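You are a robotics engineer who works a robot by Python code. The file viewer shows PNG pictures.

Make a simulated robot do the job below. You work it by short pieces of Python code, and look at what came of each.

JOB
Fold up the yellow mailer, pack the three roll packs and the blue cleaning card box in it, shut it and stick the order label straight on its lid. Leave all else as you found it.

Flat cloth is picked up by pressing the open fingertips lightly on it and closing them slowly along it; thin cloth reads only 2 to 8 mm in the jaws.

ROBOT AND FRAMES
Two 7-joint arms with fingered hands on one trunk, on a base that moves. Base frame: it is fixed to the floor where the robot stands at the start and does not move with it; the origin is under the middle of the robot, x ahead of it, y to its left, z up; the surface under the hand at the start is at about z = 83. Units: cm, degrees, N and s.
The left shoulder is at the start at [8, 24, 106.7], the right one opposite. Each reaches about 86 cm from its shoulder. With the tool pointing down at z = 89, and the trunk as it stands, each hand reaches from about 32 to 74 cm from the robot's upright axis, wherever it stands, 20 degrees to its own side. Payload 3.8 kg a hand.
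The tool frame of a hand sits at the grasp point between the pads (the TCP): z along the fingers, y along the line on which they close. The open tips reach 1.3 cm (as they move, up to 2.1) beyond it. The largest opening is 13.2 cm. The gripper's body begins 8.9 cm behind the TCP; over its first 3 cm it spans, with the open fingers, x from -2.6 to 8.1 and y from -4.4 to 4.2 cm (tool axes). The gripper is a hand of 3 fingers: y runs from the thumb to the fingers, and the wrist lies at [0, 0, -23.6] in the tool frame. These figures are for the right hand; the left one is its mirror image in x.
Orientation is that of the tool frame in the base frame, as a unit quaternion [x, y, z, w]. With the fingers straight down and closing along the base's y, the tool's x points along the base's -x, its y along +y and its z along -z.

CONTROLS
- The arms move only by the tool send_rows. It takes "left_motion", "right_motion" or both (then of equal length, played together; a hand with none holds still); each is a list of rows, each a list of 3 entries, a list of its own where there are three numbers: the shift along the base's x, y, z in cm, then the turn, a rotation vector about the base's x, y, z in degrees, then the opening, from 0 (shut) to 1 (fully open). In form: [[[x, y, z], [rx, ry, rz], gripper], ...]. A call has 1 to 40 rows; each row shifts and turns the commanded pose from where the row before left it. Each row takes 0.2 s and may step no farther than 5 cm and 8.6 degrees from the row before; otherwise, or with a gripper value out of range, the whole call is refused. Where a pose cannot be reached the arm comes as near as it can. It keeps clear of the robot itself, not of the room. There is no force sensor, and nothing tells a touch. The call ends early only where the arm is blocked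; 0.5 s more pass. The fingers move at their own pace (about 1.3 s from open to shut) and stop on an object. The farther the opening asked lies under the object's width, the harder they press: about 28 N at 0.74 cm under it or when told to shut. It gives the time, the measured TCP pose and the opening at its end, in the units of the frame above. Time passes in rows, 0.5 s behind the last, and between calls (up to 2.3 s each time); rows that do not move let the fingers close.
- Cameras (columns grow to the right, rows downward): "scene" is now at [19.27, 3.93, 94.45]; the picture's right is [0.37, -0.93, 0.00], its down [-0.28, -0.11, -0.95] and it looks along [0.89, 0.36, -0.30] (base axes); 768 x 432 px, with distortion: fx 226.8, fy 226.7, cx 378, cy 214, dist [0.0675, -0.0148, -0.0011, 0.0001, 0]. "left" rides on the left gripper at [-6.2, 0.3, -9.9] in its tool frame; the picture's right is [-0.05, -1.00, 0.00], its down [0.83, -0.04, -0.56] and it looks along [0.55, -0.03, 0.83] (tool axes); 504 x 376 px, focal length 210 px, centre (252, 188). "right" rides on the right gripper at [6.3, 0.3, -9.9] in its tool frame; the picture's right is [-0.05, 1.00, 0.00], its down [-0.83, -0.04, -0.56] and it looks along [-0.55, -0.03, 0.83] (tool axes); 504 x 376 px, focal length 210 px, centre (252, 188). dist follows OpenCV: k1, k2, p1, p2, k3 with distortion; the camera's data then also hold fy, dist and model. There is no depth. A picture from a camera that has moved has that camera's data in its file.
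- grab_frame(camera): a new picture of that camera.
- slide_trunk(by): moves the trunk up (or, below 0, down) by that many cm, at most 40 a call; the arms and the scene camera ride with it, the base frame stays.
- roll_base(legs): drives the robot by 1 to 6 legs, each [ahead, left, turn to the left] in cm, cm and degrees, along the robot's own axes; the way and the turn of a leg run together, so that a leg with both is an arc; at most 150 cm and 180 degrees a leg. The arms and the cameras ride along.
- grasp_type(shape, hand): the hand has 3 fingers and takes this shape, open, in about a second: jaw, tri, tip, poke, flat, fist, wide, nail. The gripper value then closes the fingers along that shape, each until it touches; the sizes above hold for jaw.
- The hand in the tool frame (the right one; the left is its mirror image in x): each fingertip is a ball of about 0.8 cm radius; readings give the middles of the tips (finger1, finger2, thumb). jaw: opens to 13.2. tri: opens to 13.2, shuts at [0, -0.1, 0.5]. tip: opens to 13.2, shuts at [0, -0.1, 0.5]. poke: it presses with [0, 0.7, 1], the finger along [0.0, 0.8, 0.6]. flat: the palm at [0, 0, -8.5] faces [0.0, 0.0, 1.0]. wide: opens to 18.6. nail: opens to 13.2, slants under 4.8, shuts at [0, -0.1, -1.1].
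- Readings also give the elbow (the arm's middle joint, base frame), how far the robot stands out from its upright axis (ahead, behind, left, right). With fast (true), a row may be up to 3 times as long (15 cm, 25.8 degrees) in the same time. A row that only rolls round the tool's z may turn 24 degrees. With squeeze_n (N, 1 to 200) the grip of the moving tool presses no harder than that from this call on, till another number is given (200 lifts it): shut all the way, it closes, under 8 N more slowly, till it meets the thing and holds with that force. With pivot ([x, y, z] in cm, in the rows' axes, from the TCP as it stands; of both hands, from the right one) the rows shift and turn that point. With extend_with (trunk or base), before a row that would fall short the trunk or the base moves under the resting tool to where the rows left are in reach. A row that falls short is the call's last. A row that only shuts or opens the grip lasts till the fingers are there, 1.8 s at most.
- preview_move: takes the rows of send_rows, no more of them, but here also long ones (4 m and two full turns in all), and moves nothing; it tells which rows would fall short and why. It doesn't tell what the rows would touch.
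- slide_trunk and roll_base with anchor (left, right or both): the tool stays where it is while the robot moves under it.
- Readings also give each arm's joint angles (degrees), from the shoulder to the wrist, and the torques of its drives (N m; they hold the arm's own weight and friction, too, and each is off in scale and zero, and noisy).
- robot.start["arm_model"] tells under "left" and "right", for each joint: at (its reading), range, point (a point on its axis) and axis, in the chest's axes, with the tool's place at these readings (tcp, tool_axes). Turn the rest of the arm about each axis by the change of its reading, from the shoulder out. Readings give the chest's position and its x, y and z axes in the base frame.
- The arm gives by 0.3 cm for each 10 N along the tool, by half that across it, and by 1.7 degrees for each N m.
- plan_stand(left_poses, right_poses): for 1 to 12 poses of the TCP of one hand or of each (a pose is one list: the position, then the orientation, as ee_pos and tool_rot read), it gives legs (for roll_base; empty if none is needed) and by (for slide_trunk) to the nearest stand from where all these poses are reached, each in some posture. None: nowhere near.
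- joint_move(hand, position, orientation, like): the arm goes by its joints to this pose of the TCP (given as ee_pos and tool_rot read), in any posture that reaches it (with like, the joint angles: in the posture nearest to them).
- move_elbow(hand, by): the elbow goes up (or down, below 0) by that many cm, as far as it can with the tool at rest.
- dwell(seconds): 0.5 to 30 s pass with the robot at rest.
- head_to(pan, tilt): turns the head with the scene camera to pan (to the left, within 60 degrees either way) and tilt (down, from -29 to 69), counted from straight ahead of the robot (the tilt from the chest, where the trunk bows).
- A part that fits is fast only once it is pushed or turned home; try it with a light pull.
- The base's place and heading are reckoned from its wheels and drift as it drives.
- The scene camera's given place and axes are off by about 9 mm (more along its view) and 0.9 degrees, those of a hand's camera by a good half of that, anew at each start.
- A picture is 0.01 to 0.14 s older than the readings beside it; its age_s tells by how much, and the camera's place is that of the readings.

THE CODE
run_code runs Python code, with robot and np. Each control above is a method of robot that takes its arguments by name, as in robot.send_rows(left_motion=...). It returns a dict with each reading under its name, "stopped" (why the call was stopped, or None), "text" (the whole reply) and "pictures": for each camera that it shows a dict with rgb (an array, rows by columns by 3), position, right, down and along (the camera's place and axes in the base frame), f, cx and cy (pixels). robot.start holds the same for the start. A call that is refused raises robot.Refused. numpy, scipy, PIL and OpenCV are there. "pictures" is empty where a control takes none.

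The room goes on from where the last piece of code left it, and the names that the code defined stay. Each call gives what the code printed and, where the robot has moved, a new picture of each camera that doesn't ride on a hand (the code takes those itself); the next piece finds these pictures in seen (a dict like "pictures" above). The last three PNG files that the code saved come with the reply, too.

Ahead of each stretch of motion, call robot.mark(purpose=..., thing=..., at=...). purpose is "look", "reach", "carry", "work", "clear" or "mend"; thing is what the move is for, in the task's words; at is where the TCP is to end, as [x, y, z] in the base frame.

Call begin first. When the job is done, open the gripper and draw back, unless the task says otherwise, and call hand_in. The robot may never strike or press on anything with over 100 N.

Request:
begin()

```text
The code runs in /workdir/runs/start0.
t: 0.0
left_ee_pos: [34.11, 46.38, 109.61]
left_tool_rot: [0.0, 1.0, 0.0, 0.0]
left_grip_width: 13.19
left_shape: jaw
left_fingertips: [[-1.22, 7.38, 0.58], [1.17, 7.41, 0.57], [-0.04, -7.52, 0.46]]
left_joint angles: [63.4, 137.3, -25.8, 102.6, -47.8, 97.2, -81.6]
left_joint torques: [2.81, 8.91, 5.87, -4.29, -0.03, -0.07, 0.22]
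left_elbow: [4.71, 48.75, 127.6]
right_ee_pos: [36.95, 3.51, 100.37]
right_tool_rot: [-0.001, 1.0, 0.0, 0.001]
right_grip_width: 13.19
right_shape: jaw
right_fingertips: [[1.21, 7.4, 0.48], [-1.27, 7.37, 0.49], [-0.01, -7.44, 0.44]]
right_joint angles: [120.5, 32.4, -52.8, 106.3, 103.2, -110.0, 13.8]
right_joint torques: [14.92, 3.84, 5.88, -0.02, -0.15, 0.01, 0.12]
right_elbow: [40.92, -24.15, 113.07]
trunk travel left (down, up): [-37.5, 10.7]
robot x, y, heading: [0.1, 0.01, -0.1]
stands out: [47.1, 28.0, 55.6, 31.4]
chest position: [4.1, -0.03, 107.55]
chest axes: [[0.8929, 0.0, -0.4503], [0.0, 1.0, 0.0], [0.4503, 0.0, 0.8929]]
head pan, tilt: [21.9, 17.3]
at 0 s; pictures: scene
```

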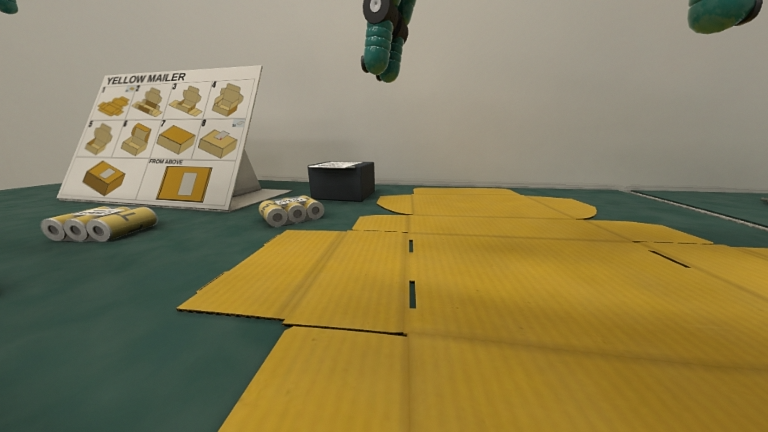

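```python
import numpy as np, cv2
from PIL import Image
print({k:(v if k not in('pictures',) else None) for k,v in robot.start.items()})
def save(p,name,scale=1):
    im=Image.fromarray(p['rgb'])
    if scale!=1: im=im.resize((int(im.width*scale),int(im.height*scale)),Image.LANCZOS)
    im.save(name)
def grab(cam):
    r=robot.grab_frame(camera=cam)
    return r['pictures'][cam]
P={}
for c in ['scene','left','right']:
    P[c]=grab(c)
    print(c,{k:v for k,v in P[c].items() if k!='rgb'})
    save(P[c],f'{c}0.png',2)
```

```text
{'stopped': None, 'text': 't: 0.0\nleft_ee_pos: [34.11, 46.38, 109.61]\nleft_tool_rot: [0.0, 1.0, 0.0, 0.0]\nleft_grip_width: 13.19\nleft_shape: jaw\nleft_fingertips: [[-1.22, 7.38, 0.58], [1.17, 7.41, 0.57], [-0.04, -7.52, 0.46]]\nleft_joint angles: [63.4, 137.3, -25.8, 102.6, -47.8, 97.2, -81.6]\nleft_joint torques: [2.81, 8.91, 5.87, -4.29, -0.03, -0.07, 0.22]\nleft_elbow: [4.71, 48.75, 127.6]\nright_ee_pos: [36.95, 3.51, 100.37]\nright_tool_rot: [-0.001, 1.0, 0.0, 0.001]\nright_grip_width: 13.19\nright_shape: jaw\nright_fingertips: [[1.21, 7.4, 0.48], [-1.27, 7.37, 0.49], [-0.01, -7.44, 0.44]]\nright_joint angles: [120.5, 32.4, -52.8, 106.3, 103.2, -110.0, 13.8]\nright_joint torques: [14.92, 3.84, 5.88, -0.02, -0.15, 0.01, 0.12]\nright_elbow: [40.92, -24.15, 113.07]\ntrunk travel left (down, up): [-37.5, 10.7]\nrobot x, y, heading: [0.1, 0.01, -0.1]\nstands out: [47.1, 28.0, 55.6, 31.4]\nchest position: [4.1, -0.03, 107.55]\nchest axes: [[0.8929, 0.0, -0.4503], [0.0, 1.0, 0.0], [0.4503, 0.0, 0.8929]]\nhead pan, tilt: [21.9, 17.3]', 't': 0.0, 'left_ee_pos': [34.11, 46.38, 109.61], 'left_tool_rot': [0.0, 1.0, 0.0, 0.0], 'left_grip_width': 13.19, 'left_shape': 'jaw', 'left_fingertips': [[-1.22, 7.38, 0.58], [1.17, 7.41, 0.57], [-0.04, -7.52, 0.46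]], 'left_joint angles': [63.4, 137.3, -25.8, 102.6, -47.8, 97.2, -81.6], 'left_joint torques': [2.81, 8.91, 5.87, -4.29, -0.03, -0.07, 0.22], 'left_elbow': [4.71, 48.75, 127.6], 'right_ee_pos': [36.95, 3.51, 100.37], 'right_tool_rot': [-0.001, 1.0, 0.0, 0.001], 'right_grip_width': 13.19, 'right_shape': 'jaw', 'right_fingertips': [[1.21, 7.4, 0.48], [-1.27, 7.37, 0.49], [-0.01, -7.44, 0.44]], 'right_joint angles': [120.5, 32.4, -52.8, 106.3, 103.2, -110.0, 13.8], 'right_joint torques': [14.92, 3.84, 5.88, -0.02, -0.15, 0.01, 0.12], 'right_elbow': [40.92, -24.15, 113.07], 'trunk travel left (down, up)': [-37.5, 10.7], 'robot x, y, heading': [0.1, 0.01, -0.1], 'stands out': [47.1, 28.0, 55.6, 31.4], 'chest position': [4.1, -0.03, 107.55], 'chest axes': [[0.8929, 0.0, -0.4503], [0.0, 1.0, 0.0], [0.4503, 0.0, 0.8929]], 'head pan, tilt': [21.9, 17.3], 'pictures': None, 'arm_model': {'left': {'at': [63.4, 137.32, -25.83, 102.56, -47.83, 97.19, -81.64], 'range': [[-66.0, 170.0], [-23.0, 147.0], [-147.0, 147.0], [2.0, 144.0], [-164.0, 164.0], [-115.0, 115.0], [-172.0, 172.0]], 'point': [[2.0, 17.39, 0.0], [3.82, 23.96, 1.08], [-0.52, 31.31, 5.63], [-8.46, 48.52, 18.23], [-1.47, 49.34, 25.29], [15.12, 46.42, 36.51], [17.6, 46.41, 31.6]], 'axis': [[0.0, -0.9553, -0.2955], [0.4477, -0.2642, 0.8542], [0.4489, -0.7598, -0.4703], [0.501, 0.6498, -0.5716], [-0.8198, 0.1447, -0.554], [0.1308, 0.9893, 0.0648], [-0.4505, 0.0011, 0.8928]], 'slides': [False, False, False, False, False, False, False], 'tcp': [25.76, 46.39, 15.41], 'tool_axes': [[-0.8928, 0.0006, -0.4505], [0.001, 1.0, -0.0007], [0.4505, -0.0011, -0.8928]]}, 'right': {'at': [120.48, 32.41, -52.84, 106.28, 103.23, -109.98, 13.78], 'range': [[-66.0, 170.0], [-23.0, 147.0], [-147.0, 147.0], [2.0, 144.0], [-164.0, 164.0], [-115.0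, 115.0], [-172.0, 172.0]], 'point': [[2.0, -17.39, 0.0], [3.76, -23.38, 2.94], [11.8, -24.41, 8.21], [30.19, -24.08, 21.61], [29.08, -14.93, 25.41], [21.91, 3.54, 29.53], [24.4, 3.54, 24.62]], 'axis': [[0.0, -0.9553, 0.2955], [0.5073, -0.2547, -0.8233], [0.8316, -0.1062, 0.5452], [-0.5409, -0.3776, 0.7515], [-0.3542, 0.9127, 0.2037], [0.8664, 0.2383, 0.4388], [0.4518, 0.0001, -0.8921]], 'slides': [False, False, False, False, False, False, False], 'tcp': [32.59, 3.54, 8.45], 'tool_axes': [[-0.8921, 0.0, -0.4518], [-0.0001, 1.0, 0.0001], [0.4518, 0.0001, -0.8921]]}}}
scene {'position': array([19.27,  3.93, 94.45]), 'right': array([ 0.3729, -0.9279,  0.    ]), 'down': array([-0.2759, -0.1109, -0.9548]), 'along': array([ 0.8859,  0.356 , -0.2974]), 'f': 226.8, 'cx': 378.0, 'cy': 214.0, 'fy': 226.7, 'dist': array([ 0.0675, -0.0148, -0.0011,  0.0001,  0.    ]), 'model': 'radial', 'age_s': 0.052}
left {'position': array([ 40.28,  46.79, 119.19]), 'right': array([ 0.0515, -0.9987,  0.0013]), 'down': array([-0.8301, -0.0421,  0.556 ]), 'along': array([-0.5552, -0.0298, -0.8312]), 'f': 209.7, 'cx': 252.0, 'cy': 188.0, 'age_s': 0.027}
right {'position': array([ 30.7 ,   3.89, 110.12]), 'right': array([0.0527, 0.9987, 0.0026]), 'down': array([ 0.83  , -0.0452,  0.556 ]), 'along': array([ 0.5553, -0.0272, -0.8312]), 'f': 209.7, 'cx': 252.0, 'cy': 188.0, 'age_s': 0.028}
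at 0 s; pictures: scene0.png, left0.png, right0.png
```

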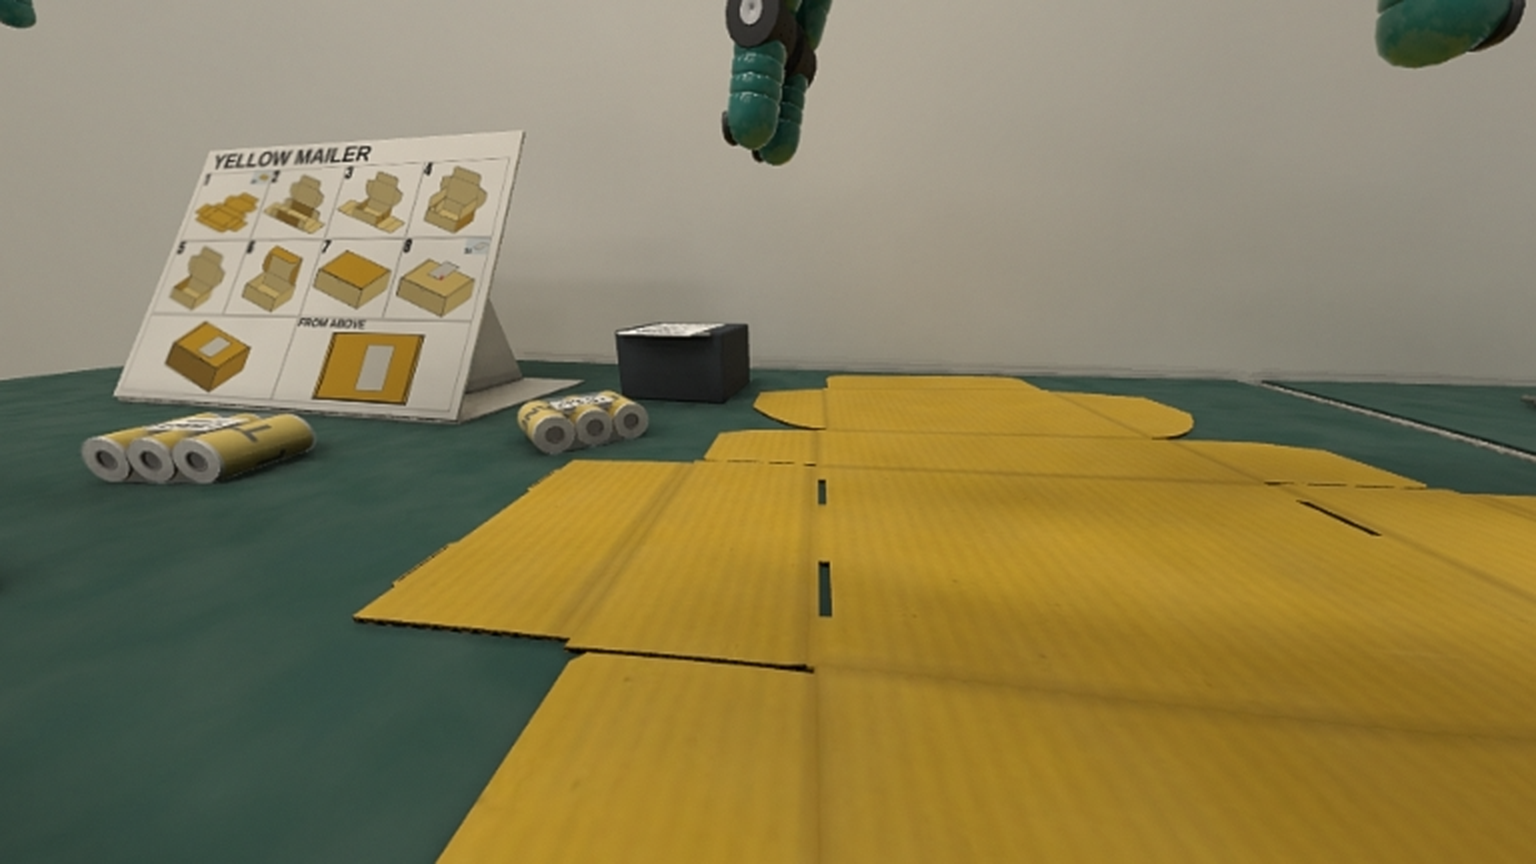

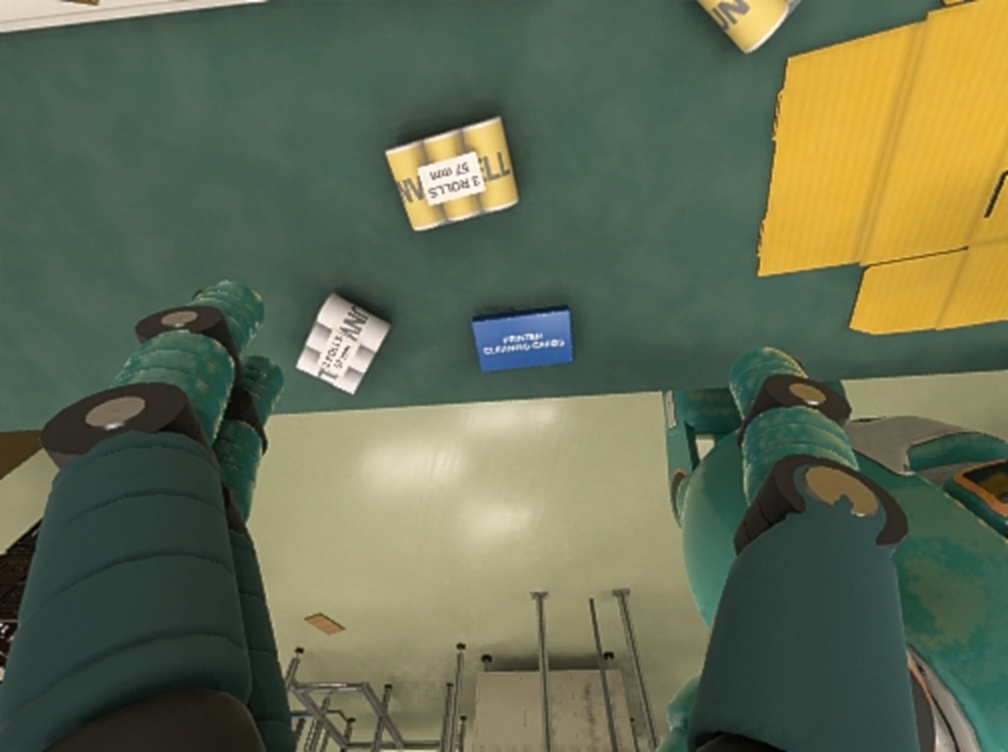

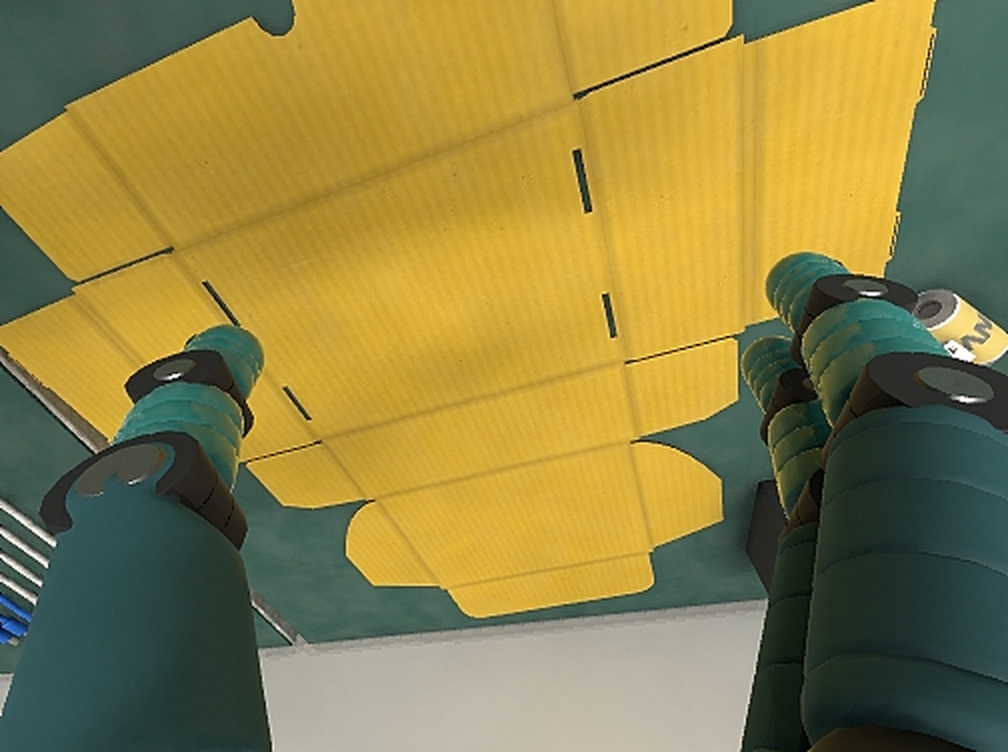

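```python
def proj(p,X):
    X=np.atleast_2d(np.array(X,float))-p['position']
    x=X@p['right']; y=X@p['down']; z=X@p['along']
    zz=np.where(z>1e-3,z,1e-3)
    a=x/zz;b=y/zz
    if p.get('dist') is not None:
        k1,k2,p1,p2,k3=p['dist']; r2=a*a+b*b
        r2c=np.minimum(r2,4.5)
        rad=1+k1*r2c+k2*r2c**2+k3*r2c**3
        a,b=a*rad+2*p1*a*b+p2*(r2+2*a*a), b*rad+p1*(r2+2*b*b)+2*p2*a*b
    u=p['f']*a+p['cx']; v=p.get('fy',p['f'])*b+p['cy']
    u=np.where(z>1e-3,u,-1e4)
    return np.stack([u,v],-1)
def ray(p,u,v):
    a=(u-p['cx'])/p['f']; b=(v-p['cy'])/p.get('fy',p['f'])
    if p.get('dist') is not None:
        K=np.array([[p['f'],0,p['cx']],[0,p.get('fy',p['f']),p['cy']],[0,0,1]])
        q=cv2.undistortPointsIter(np.array([[[u,v]]],float),K,np.array(p['dist']),None,None,(cv2.TERM_CRITERIA_COUNT|cv2.TERM_CRITERIA_EPS,100,1e-9))[0,0]
        a,b=q
    d=a*p['right']+b*p['down']+p['along']
    return d/np.linalg.norm(d)
def hit(p,u,v,z=83):
    d=ray(p,u,v); t=(z-p['position'][2])/d[2]
    return p['position']+t*d
def ortho(p,z,xr,yr,res=10,grid=True,name=None):
    xs=np.arange(xr[1],xr[0],-1/res); ys=np.arange(yr[1],yr[0],-1/res)
    X,Y=np.meshgrid(xs,ys,indexing='ij')
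    uv=proj(p,np.stack([X.ravel(),Y.ravel(),np.full(X.size,z)],-1)).reshape(X.shape+(2,)).astype(np.float32)
    im=cv2.remap(p['rgb'],uv[...,0],uv[...,1],cv2.INTER_CUBIC)
    im=np.ascontiguousarray(im)
    if grid:
        ov=im.copy()
        for x in range(int(np.ceil(xr[0]/5))*5,int(xr[1])+1,5):
            r=int(round((xr[1]-x)*res)); cv2.line(ov,(0,r),(im.shape[1],r),(255,255,255),1)
        for y in range(int(np.ceil(yr[0]/5))*5,int(yr[1])+1,5):
            c=int(round((yr[1]-y)*res)); cv2.line(ov,(c,0),(c,im.shape[0]),(255,255,255),1)
        im=cv2.addWeighted(ov,0.3,im,0.7,0)
        for x in range(int(np.ceil(xr[0]/5))*5,int(xr[1])+1,5):
            r=int(round((xr[1]-x)*res)); cv2.putText(im,str(x),(2,r-2),0,0.45,(255,80,255),1)
        for y in range(int(np.ceil(yr[0]/5))*5,int(yr[1])+1,5):
            c=int(round((yr[1]-y)*res)); cv2.putText(im,str(y),(c+2,12),0,0.45,(255,80,255),1)
    if name: Image.fromarray(im).save(name)
    return im
def crop(p,box,scale,name):
    im=Image.fromarray(p['rgb']).crop(box); im=im.resize((int(im.width*scale),int(im.height*scale)),Image.LANCZOS); im.save(name)
crop(P['scene'],(50,55,290,220),6,'card.png')
ortho(P['right'],83.2,(15,100),(-45,45),12,name='o_r.png')
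ortho(P['left'],83.2,(10,70),(5,80),14,name='o_l.png');
```

```text
at 0 s; pictures: card.png, o_r.png, o_l.png
```

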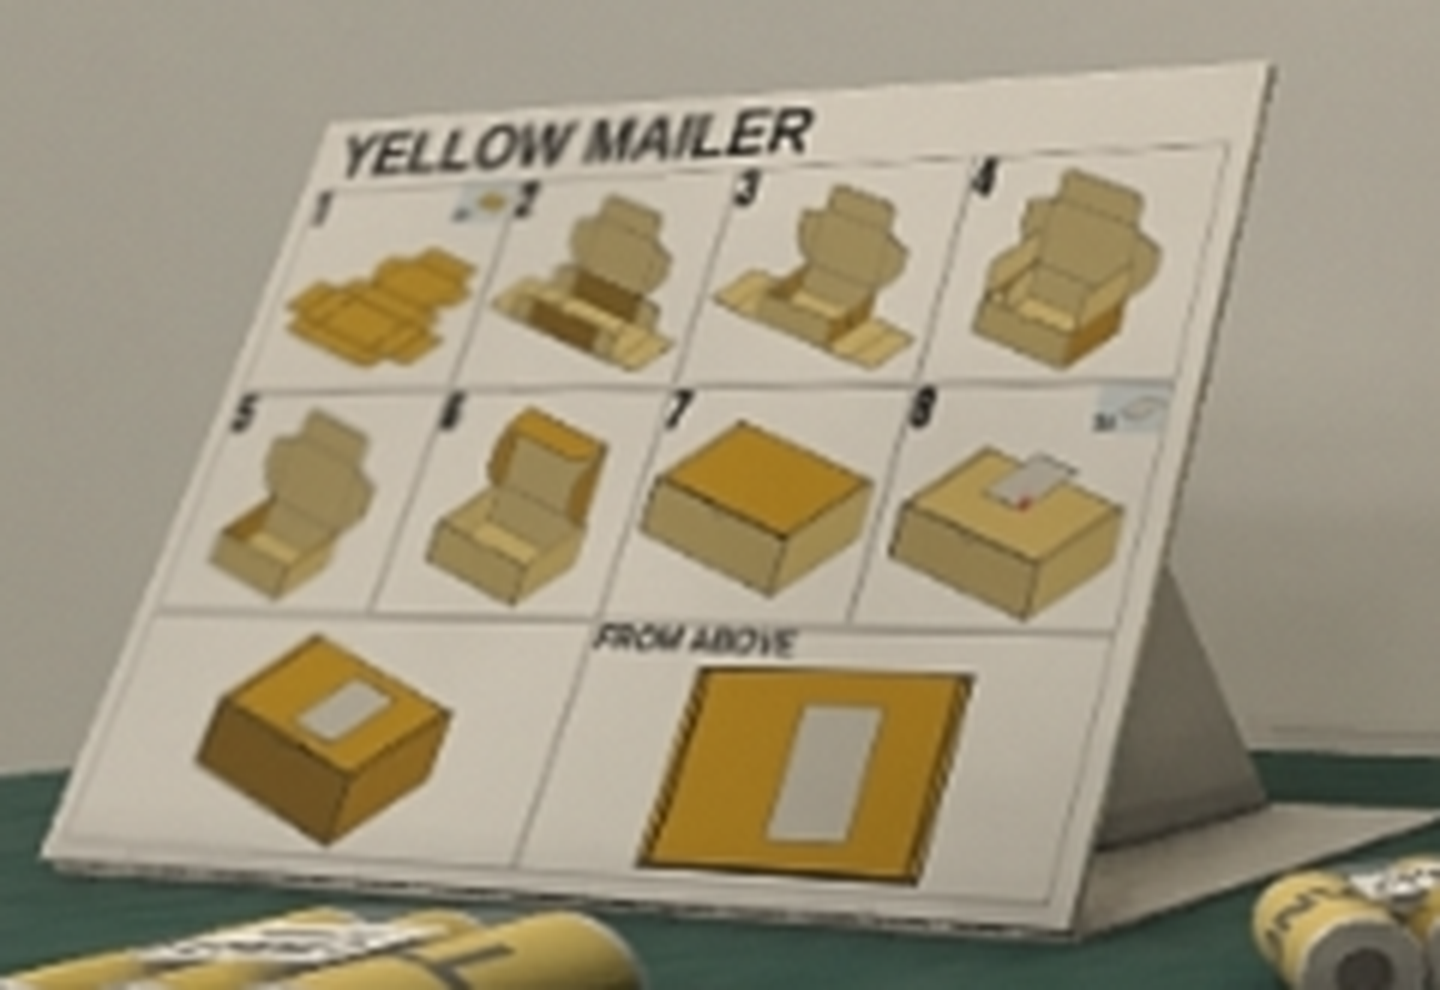

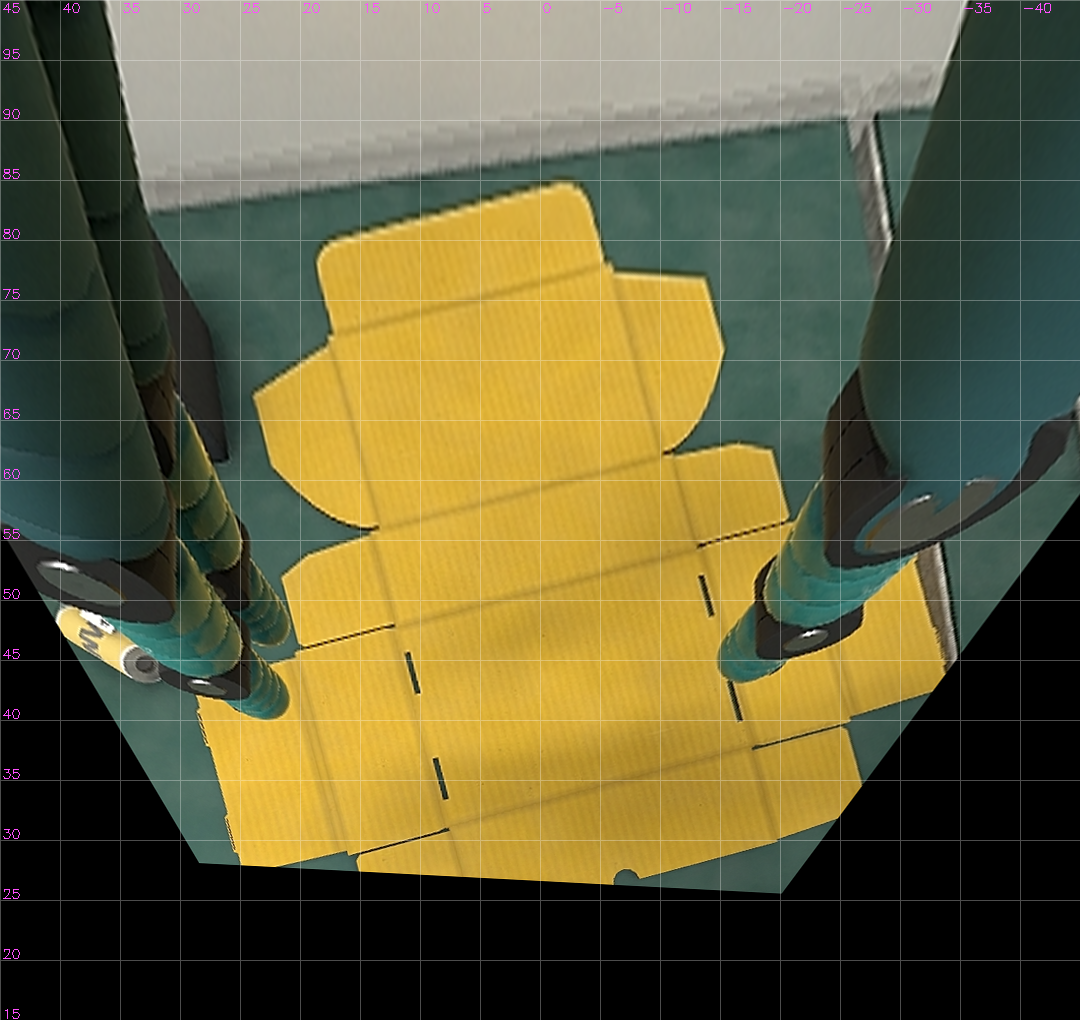

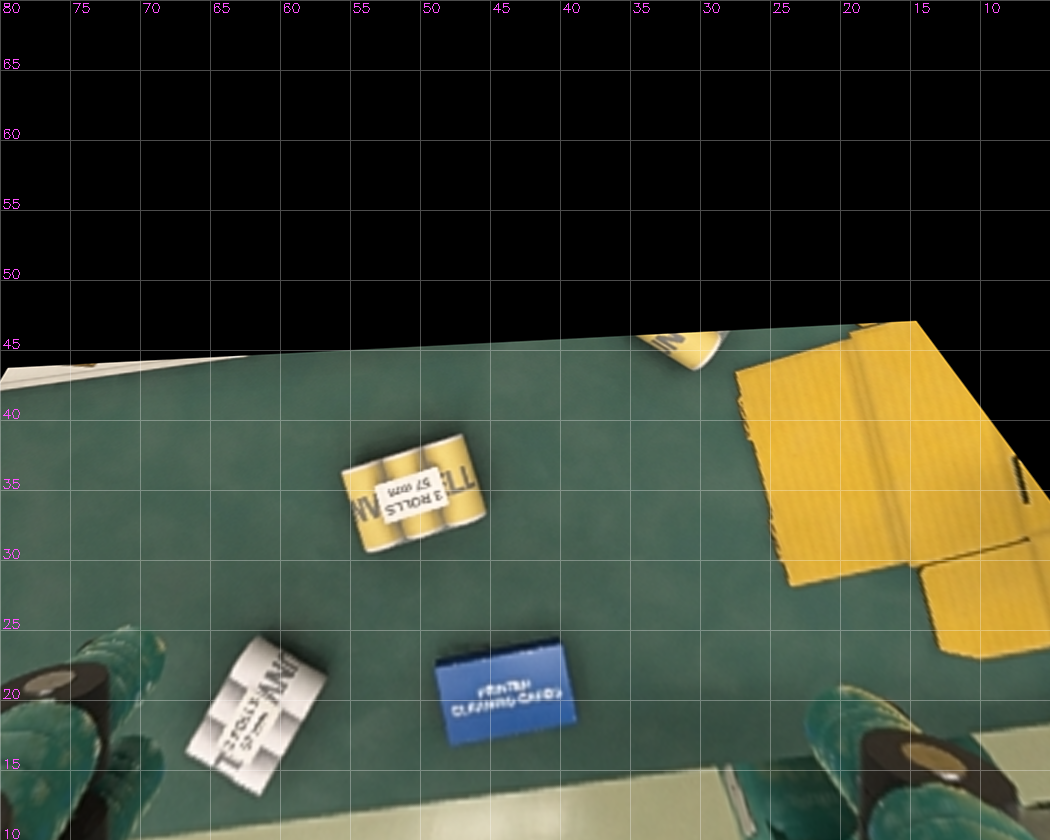

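```python
def show(r,keys=None):
    print(r['text'])
robot.mark(purpose='look',thing='the table with the mailer and the goods',at=[36.95,3.51,110.4])
r=robot.slide_trunk(by=10); show(r)
S1=grab('scene'); R1=grab('right'); L1=grab('left')
print({k:v for k,v in S1.items() if k!='rgb'})
save(S1,'s1.png',2); save(R1,'r1.png',2); save(L1,'l1.png',2)
```

```text
t: 1.8
left_ee_pos: [34.33, 46.31, 119.47]
left_tool_rot: [0.0, 1.0, -0.002, -0.002]
left_grip_width: 13.19
left_shape: jaw
left_fingertips: [[-1.22, 7.38, 0.58], [1.17, 7.41, 0.57], [-0.04, -7.52, 0.46]]
left_joint angles: [12.3, 126.1, 10.0, 92.4, -52.9, 99.1, -78.5]
left_joint torques: [6.08, 10.41, 6.03, -3.41, -0.1, 0.07, 0.26]
left_elbow: [5.05, 50.16, 136.79]
right_ee_pos: [37.35, 3.55, 110.11]
right_tool_rot: [0.0, 1.0, -0.002, -0.003]
right_grip_width: 13.19
right_shape: jaw
right_fingertips: [[1.21, 7.4, 0.48], [-1.27, 7.37, 0.49], [-0.01, -7.44, 0.44]]
right_joint angles: [101.4, 27.1, -52.0, 96.8, 97.5, -110.8, 2.8]
right_joint torques: [15.44, 5.17, 6.41, 1.63, 0.05, -0.23, 0.14]
right_elbow: [35.44, -24.17, 122.77]
trunk travel left (down, up): [-47.5, 0.7]
robot x, y, heading: [0.13, 0.01, -0.1]
stands out: [43.5, 28.0, 57.2, 31.6]
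chest position: [-0.69, 0.13, 117.66]
chest axes: [[0.9862, -0.0002, -0.1653], [0.0001, 1.0, -0.0005], [0.1653, 0.0005, 0.9862]]
head pan, tilt: [21.9, 17.3]
{'position': array([ 20.84,   3.98, 107.28]), 'right': array([ 3.727e-01, -9.279e-01, -3.000e-04]), 'down': array([-0.2781, -0.1113, -0.9541]), 'along': array([ 0.8853,  0.3557, -0.2995]), 'f': 226.8, 'cx': 378.0, 'cy': 214.0, 'fy': 226.7, 'dist': array([ 0.0675, -0.0148, -0.0011,  0.0001,  0.    ]), 'model': 'radial', 'age_s': 0.03}
at 2 s; pictures: scene, s1.png, r1.png, l1.png
```

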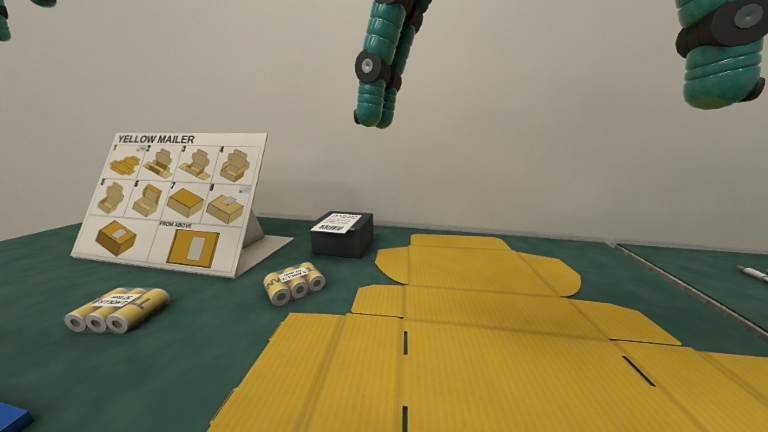

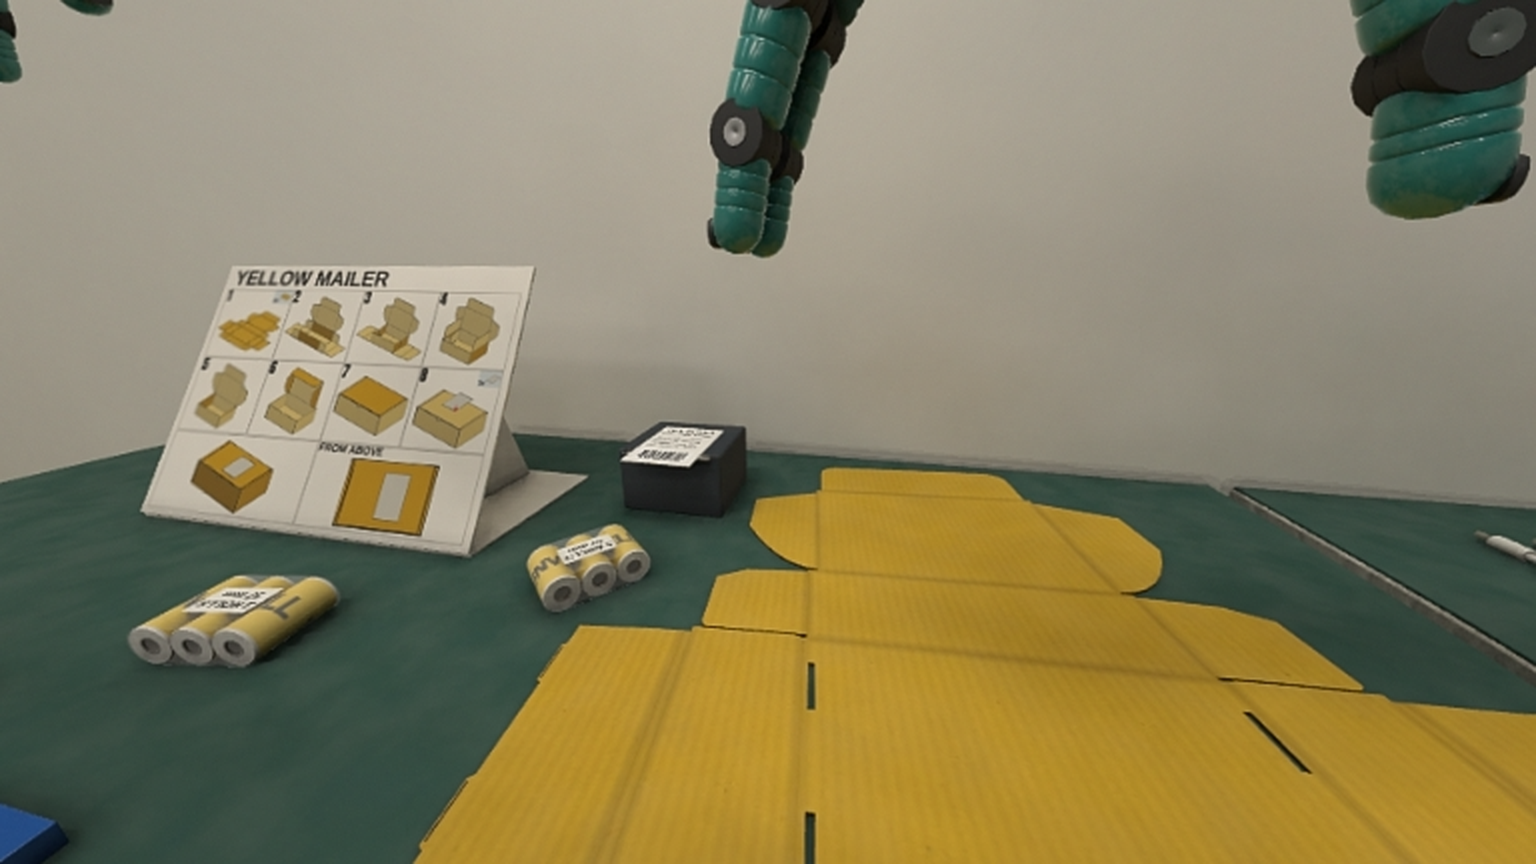

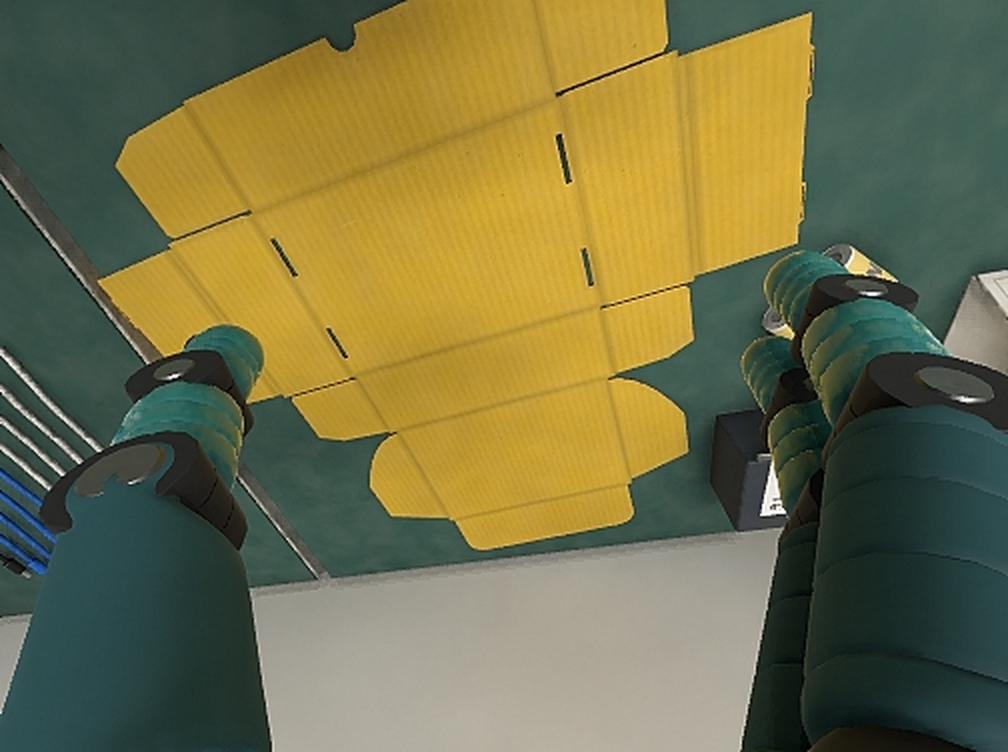

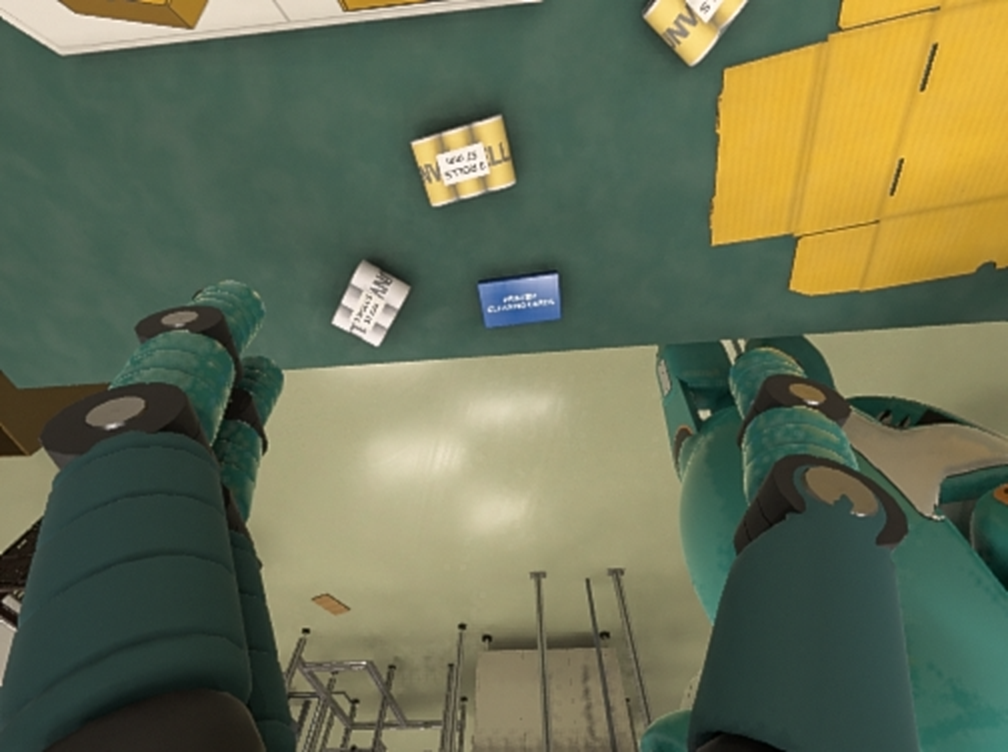

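```python
robot.mark(purpose='look',thing='the yellow mailer',at=[37.35,3.55,110.1])
r=robot.head_to(pan=-8,tilt=45); 
S2=grab('scene')
print({k:v for k,v in S2.items() if k!='rgb'})
save(S2,'s2.png',2)
ortho(S2,83.2,(10,100),(-55,50),12,name='o_s2.png')
ortho(R1,83.2,(10,100),(-55,50),12,name='o_r1.png');
```

```text
{'position': array([ 19.75,  -1.26, 102.53]), 'right': array([-0.1386, -0.9903,  0.    ]), 'down': array([-0.7001,  0.098 , -0.7073]), 'along': array([ 0.7005, -0.098 , -0.7069]), 'f': 226.8, 'cx': 378.0, 'cy': 214.0, 'fy': 226.7, 'dist': array([ 0.0675, -0.0148, -0.0011,  0.0001,  0.    ]), 'model': 'radial', 'age_s': 0.052}
at 3 s; pictures: scene, s2.png, o_s2.png, o_r1.png
```

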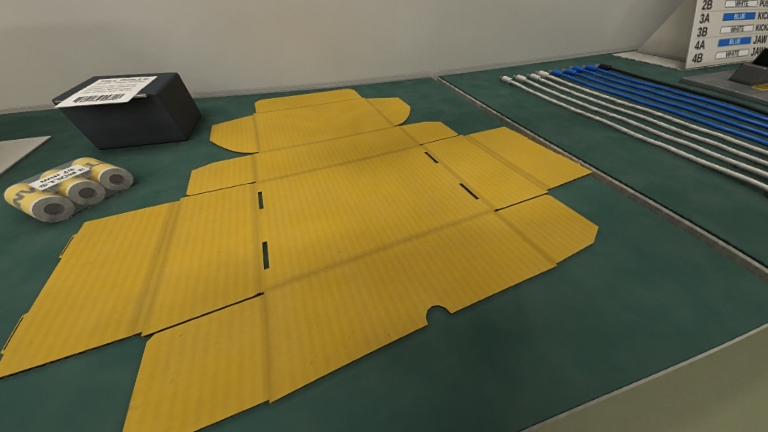

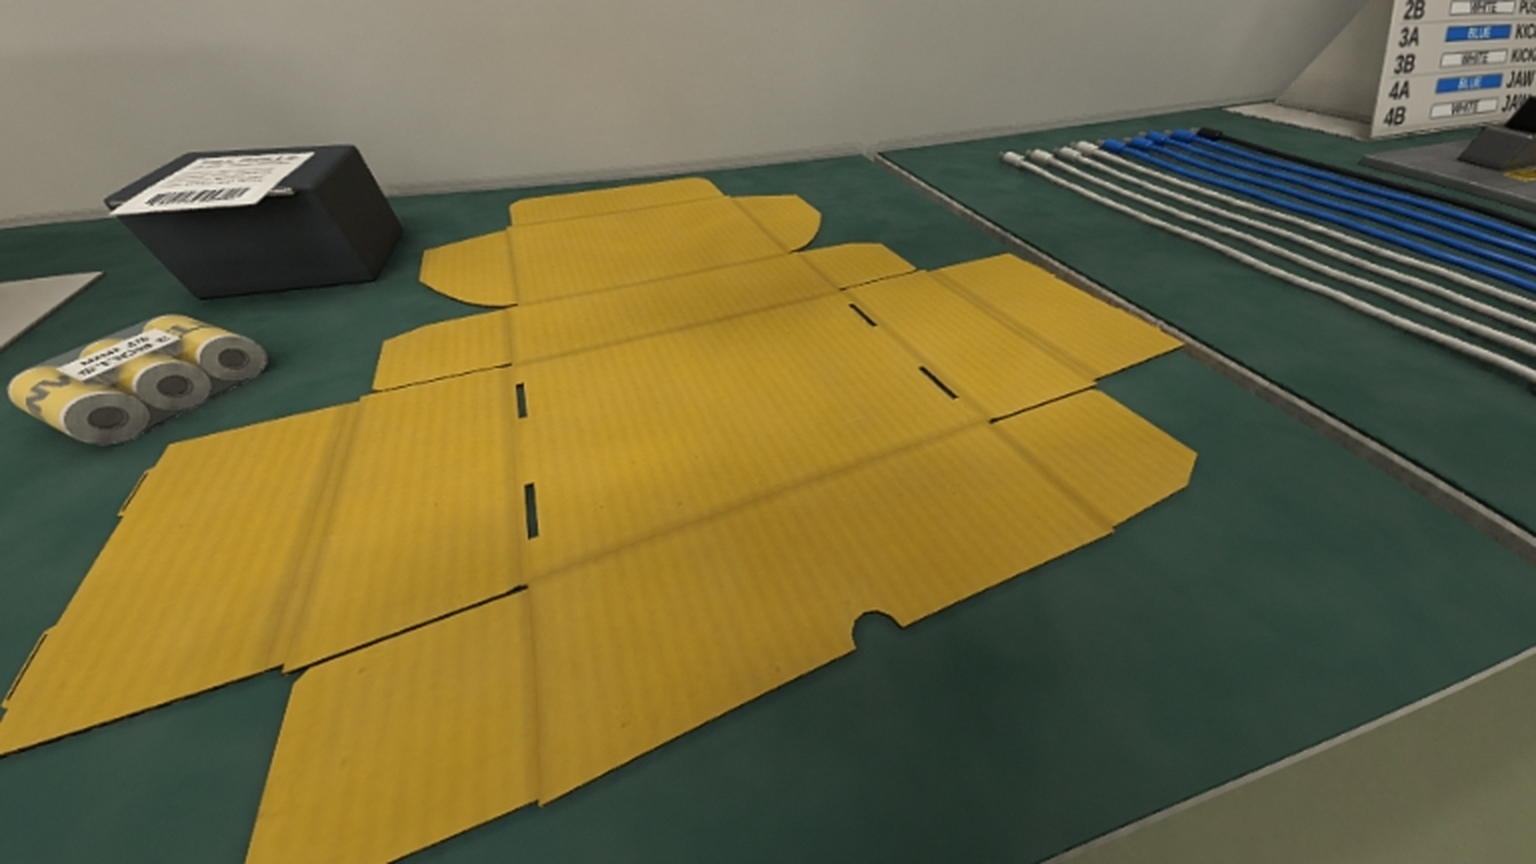

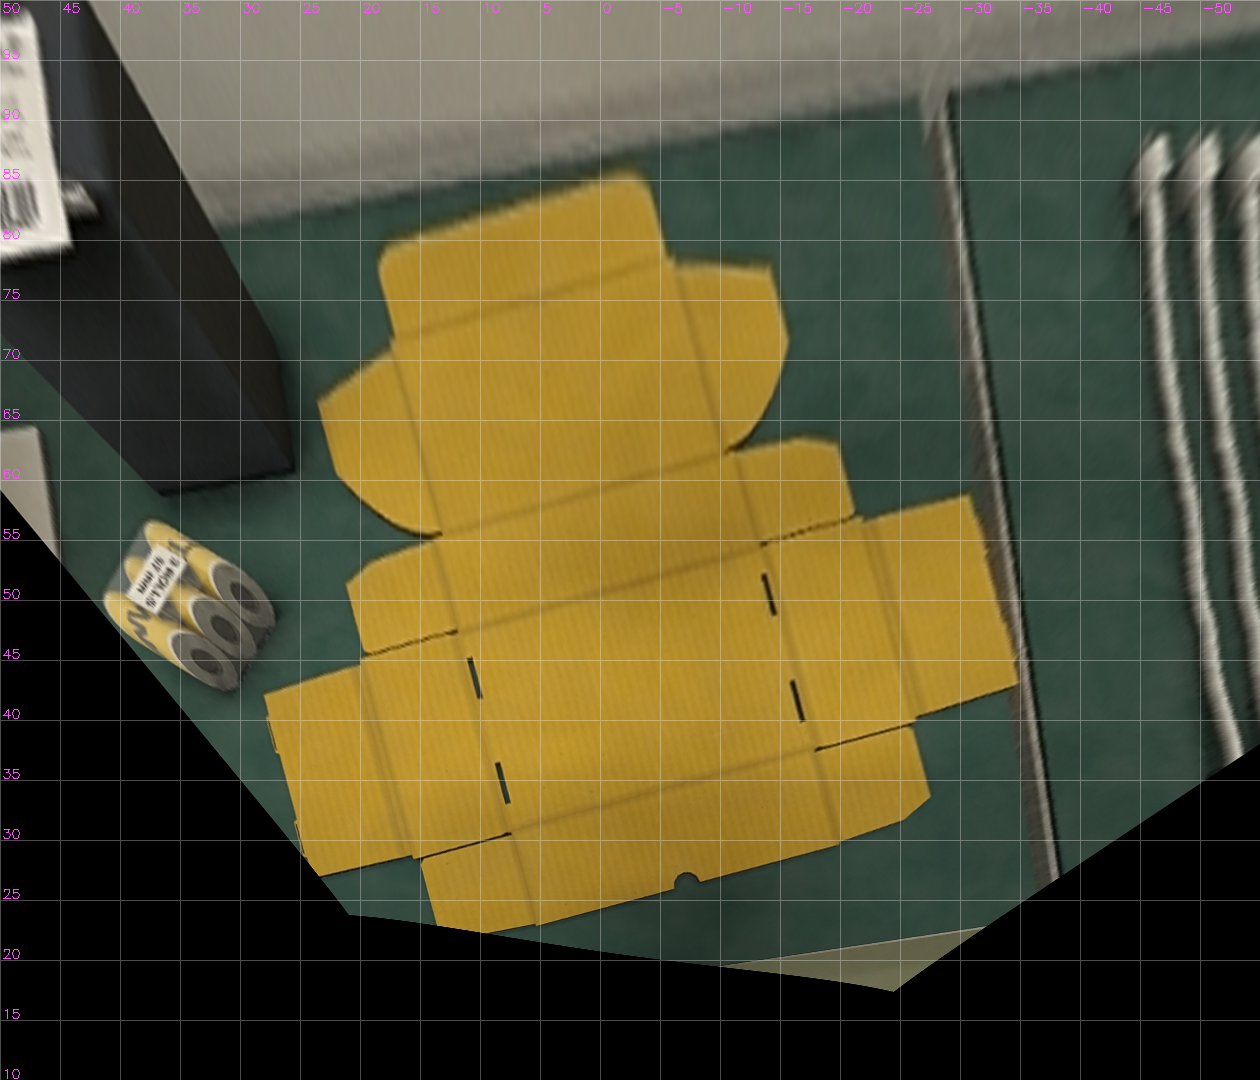

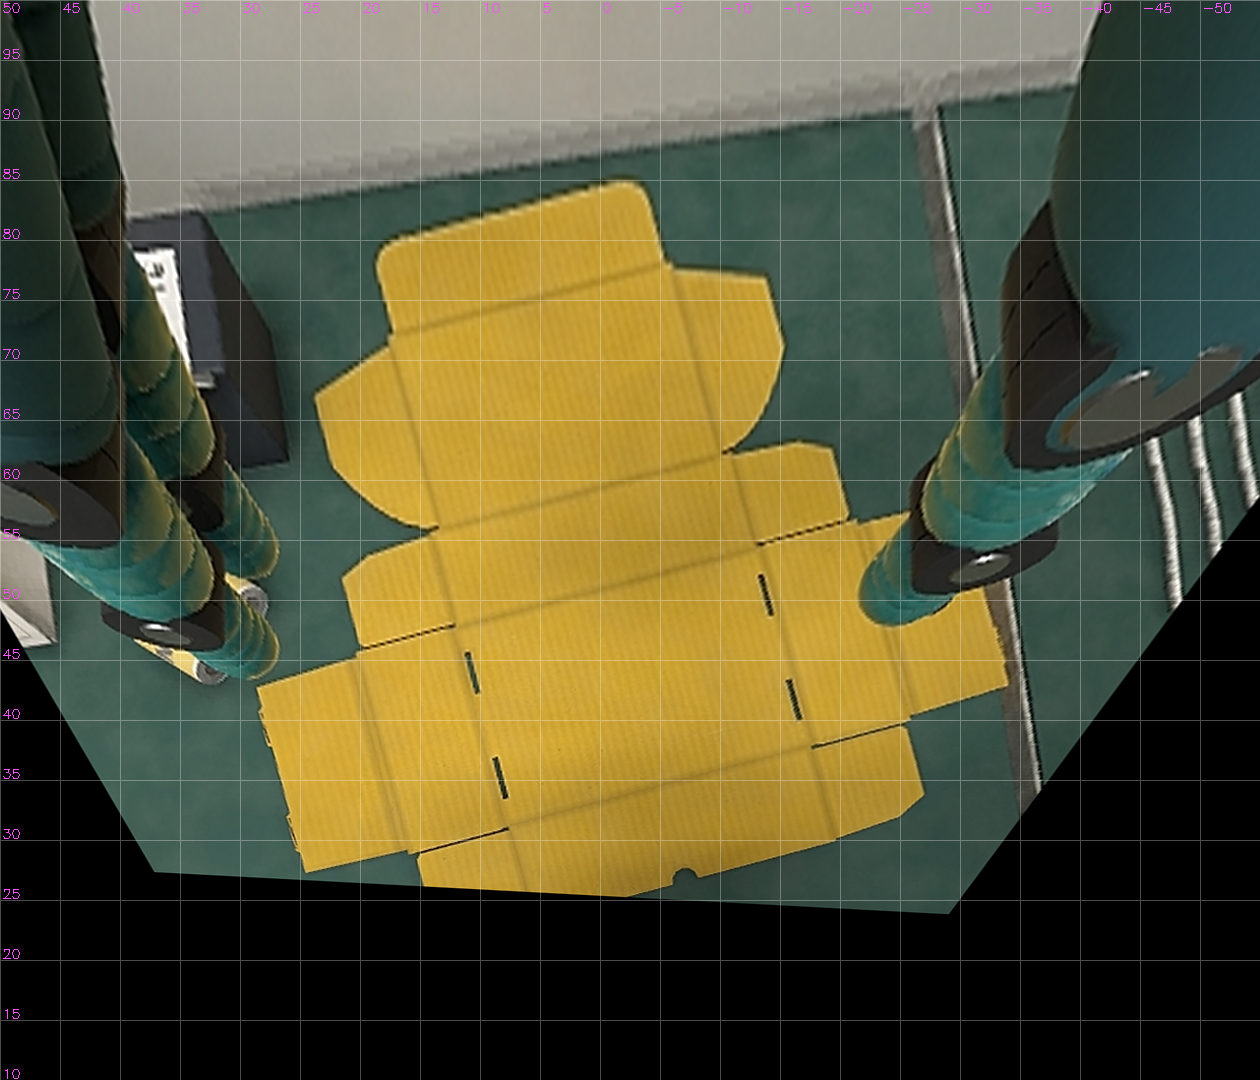

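```python
from scipy.spatial.transform import Rotation as Rot
def frame(c,ang):
    a=np.radians(ang); return np.array([c[0],c[1],0.]),np.array([np.cos(a),np.sin(a),0]),np.array([-np.sin(a),np.cos(a),0])
def orthoF(p,z,F,ur,vr,res=10,grid=5,name=None):
    O,U,V=F
    us=ur[1]-np.arange(int((ur[1]-ur[0])*res))/res; vs=vr[1]-np.arange(int((vr[1]-vr[0])*res))/res
    A,B=np.meshgrid(us,vs,indexing='ij')
    W=O+A.ravel()[:,None]*U+B.ravel()[:,None]*V+np.array([0,0,z])
    uv=proj(p,W).reshape(A.shape+(2,)).astype(np.float32)
    im=np.ascontiguousarray(cv2.remap(p['rgb'],uv[...,0],uv[...,1],cv2.INTER_CUBIC))
    if grid:
        ov=im.copy()
        us_=np.arange(np.ceil(ur[0]/grid)*grid,ur[1]+1e-6,grid); vs_=np.arange(np.ceil(vr[0]/grid)*grid,vr[1]+1e-6,grid)
        for x in us_:
            r=int(round((ur[1]-x)*res)); cv2.line(ov,(0,r),(im.shape[1],r),(255,255,255),1)
        for y in vs_:
            c=int(round((vr[1]-y)*res)); cv2.line(ov,(c,0),(c,im.shape[0]),(255,255,255),1)
        im=cv2.addWeighted(ov,0.3,im,0.7,0)
        for x in us_:
            r=int(round((ur[1]-x)*res)); cv2.putText(im,'%g'%x,(2,r-2),0,0.45,(255,80,255),1)
        for y in vs_:
            c=int(round((vr[1]-y)*res)); cv2.putText(im,'%g'%y,(c+2,12),0,0.45,(255,80,255),1)
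    if name: Image.fromarray(im).save(name)
    return im
F0=frame((42.8,-2.75),14.7)
orthoF(R1,83.2,F0,(-20,45),(-33,33),20,name='a.png')
orthoF(P['right'],83.2,F0,(-20,20),(-5,33),35,grid=2,name='b.png')
orthoF(S2,83.2,F0,(-20,20),(-5,33),35,grid=2,name='c.png');
```

```text
at 3 s; pictures: a.png, b.png, c.png
```

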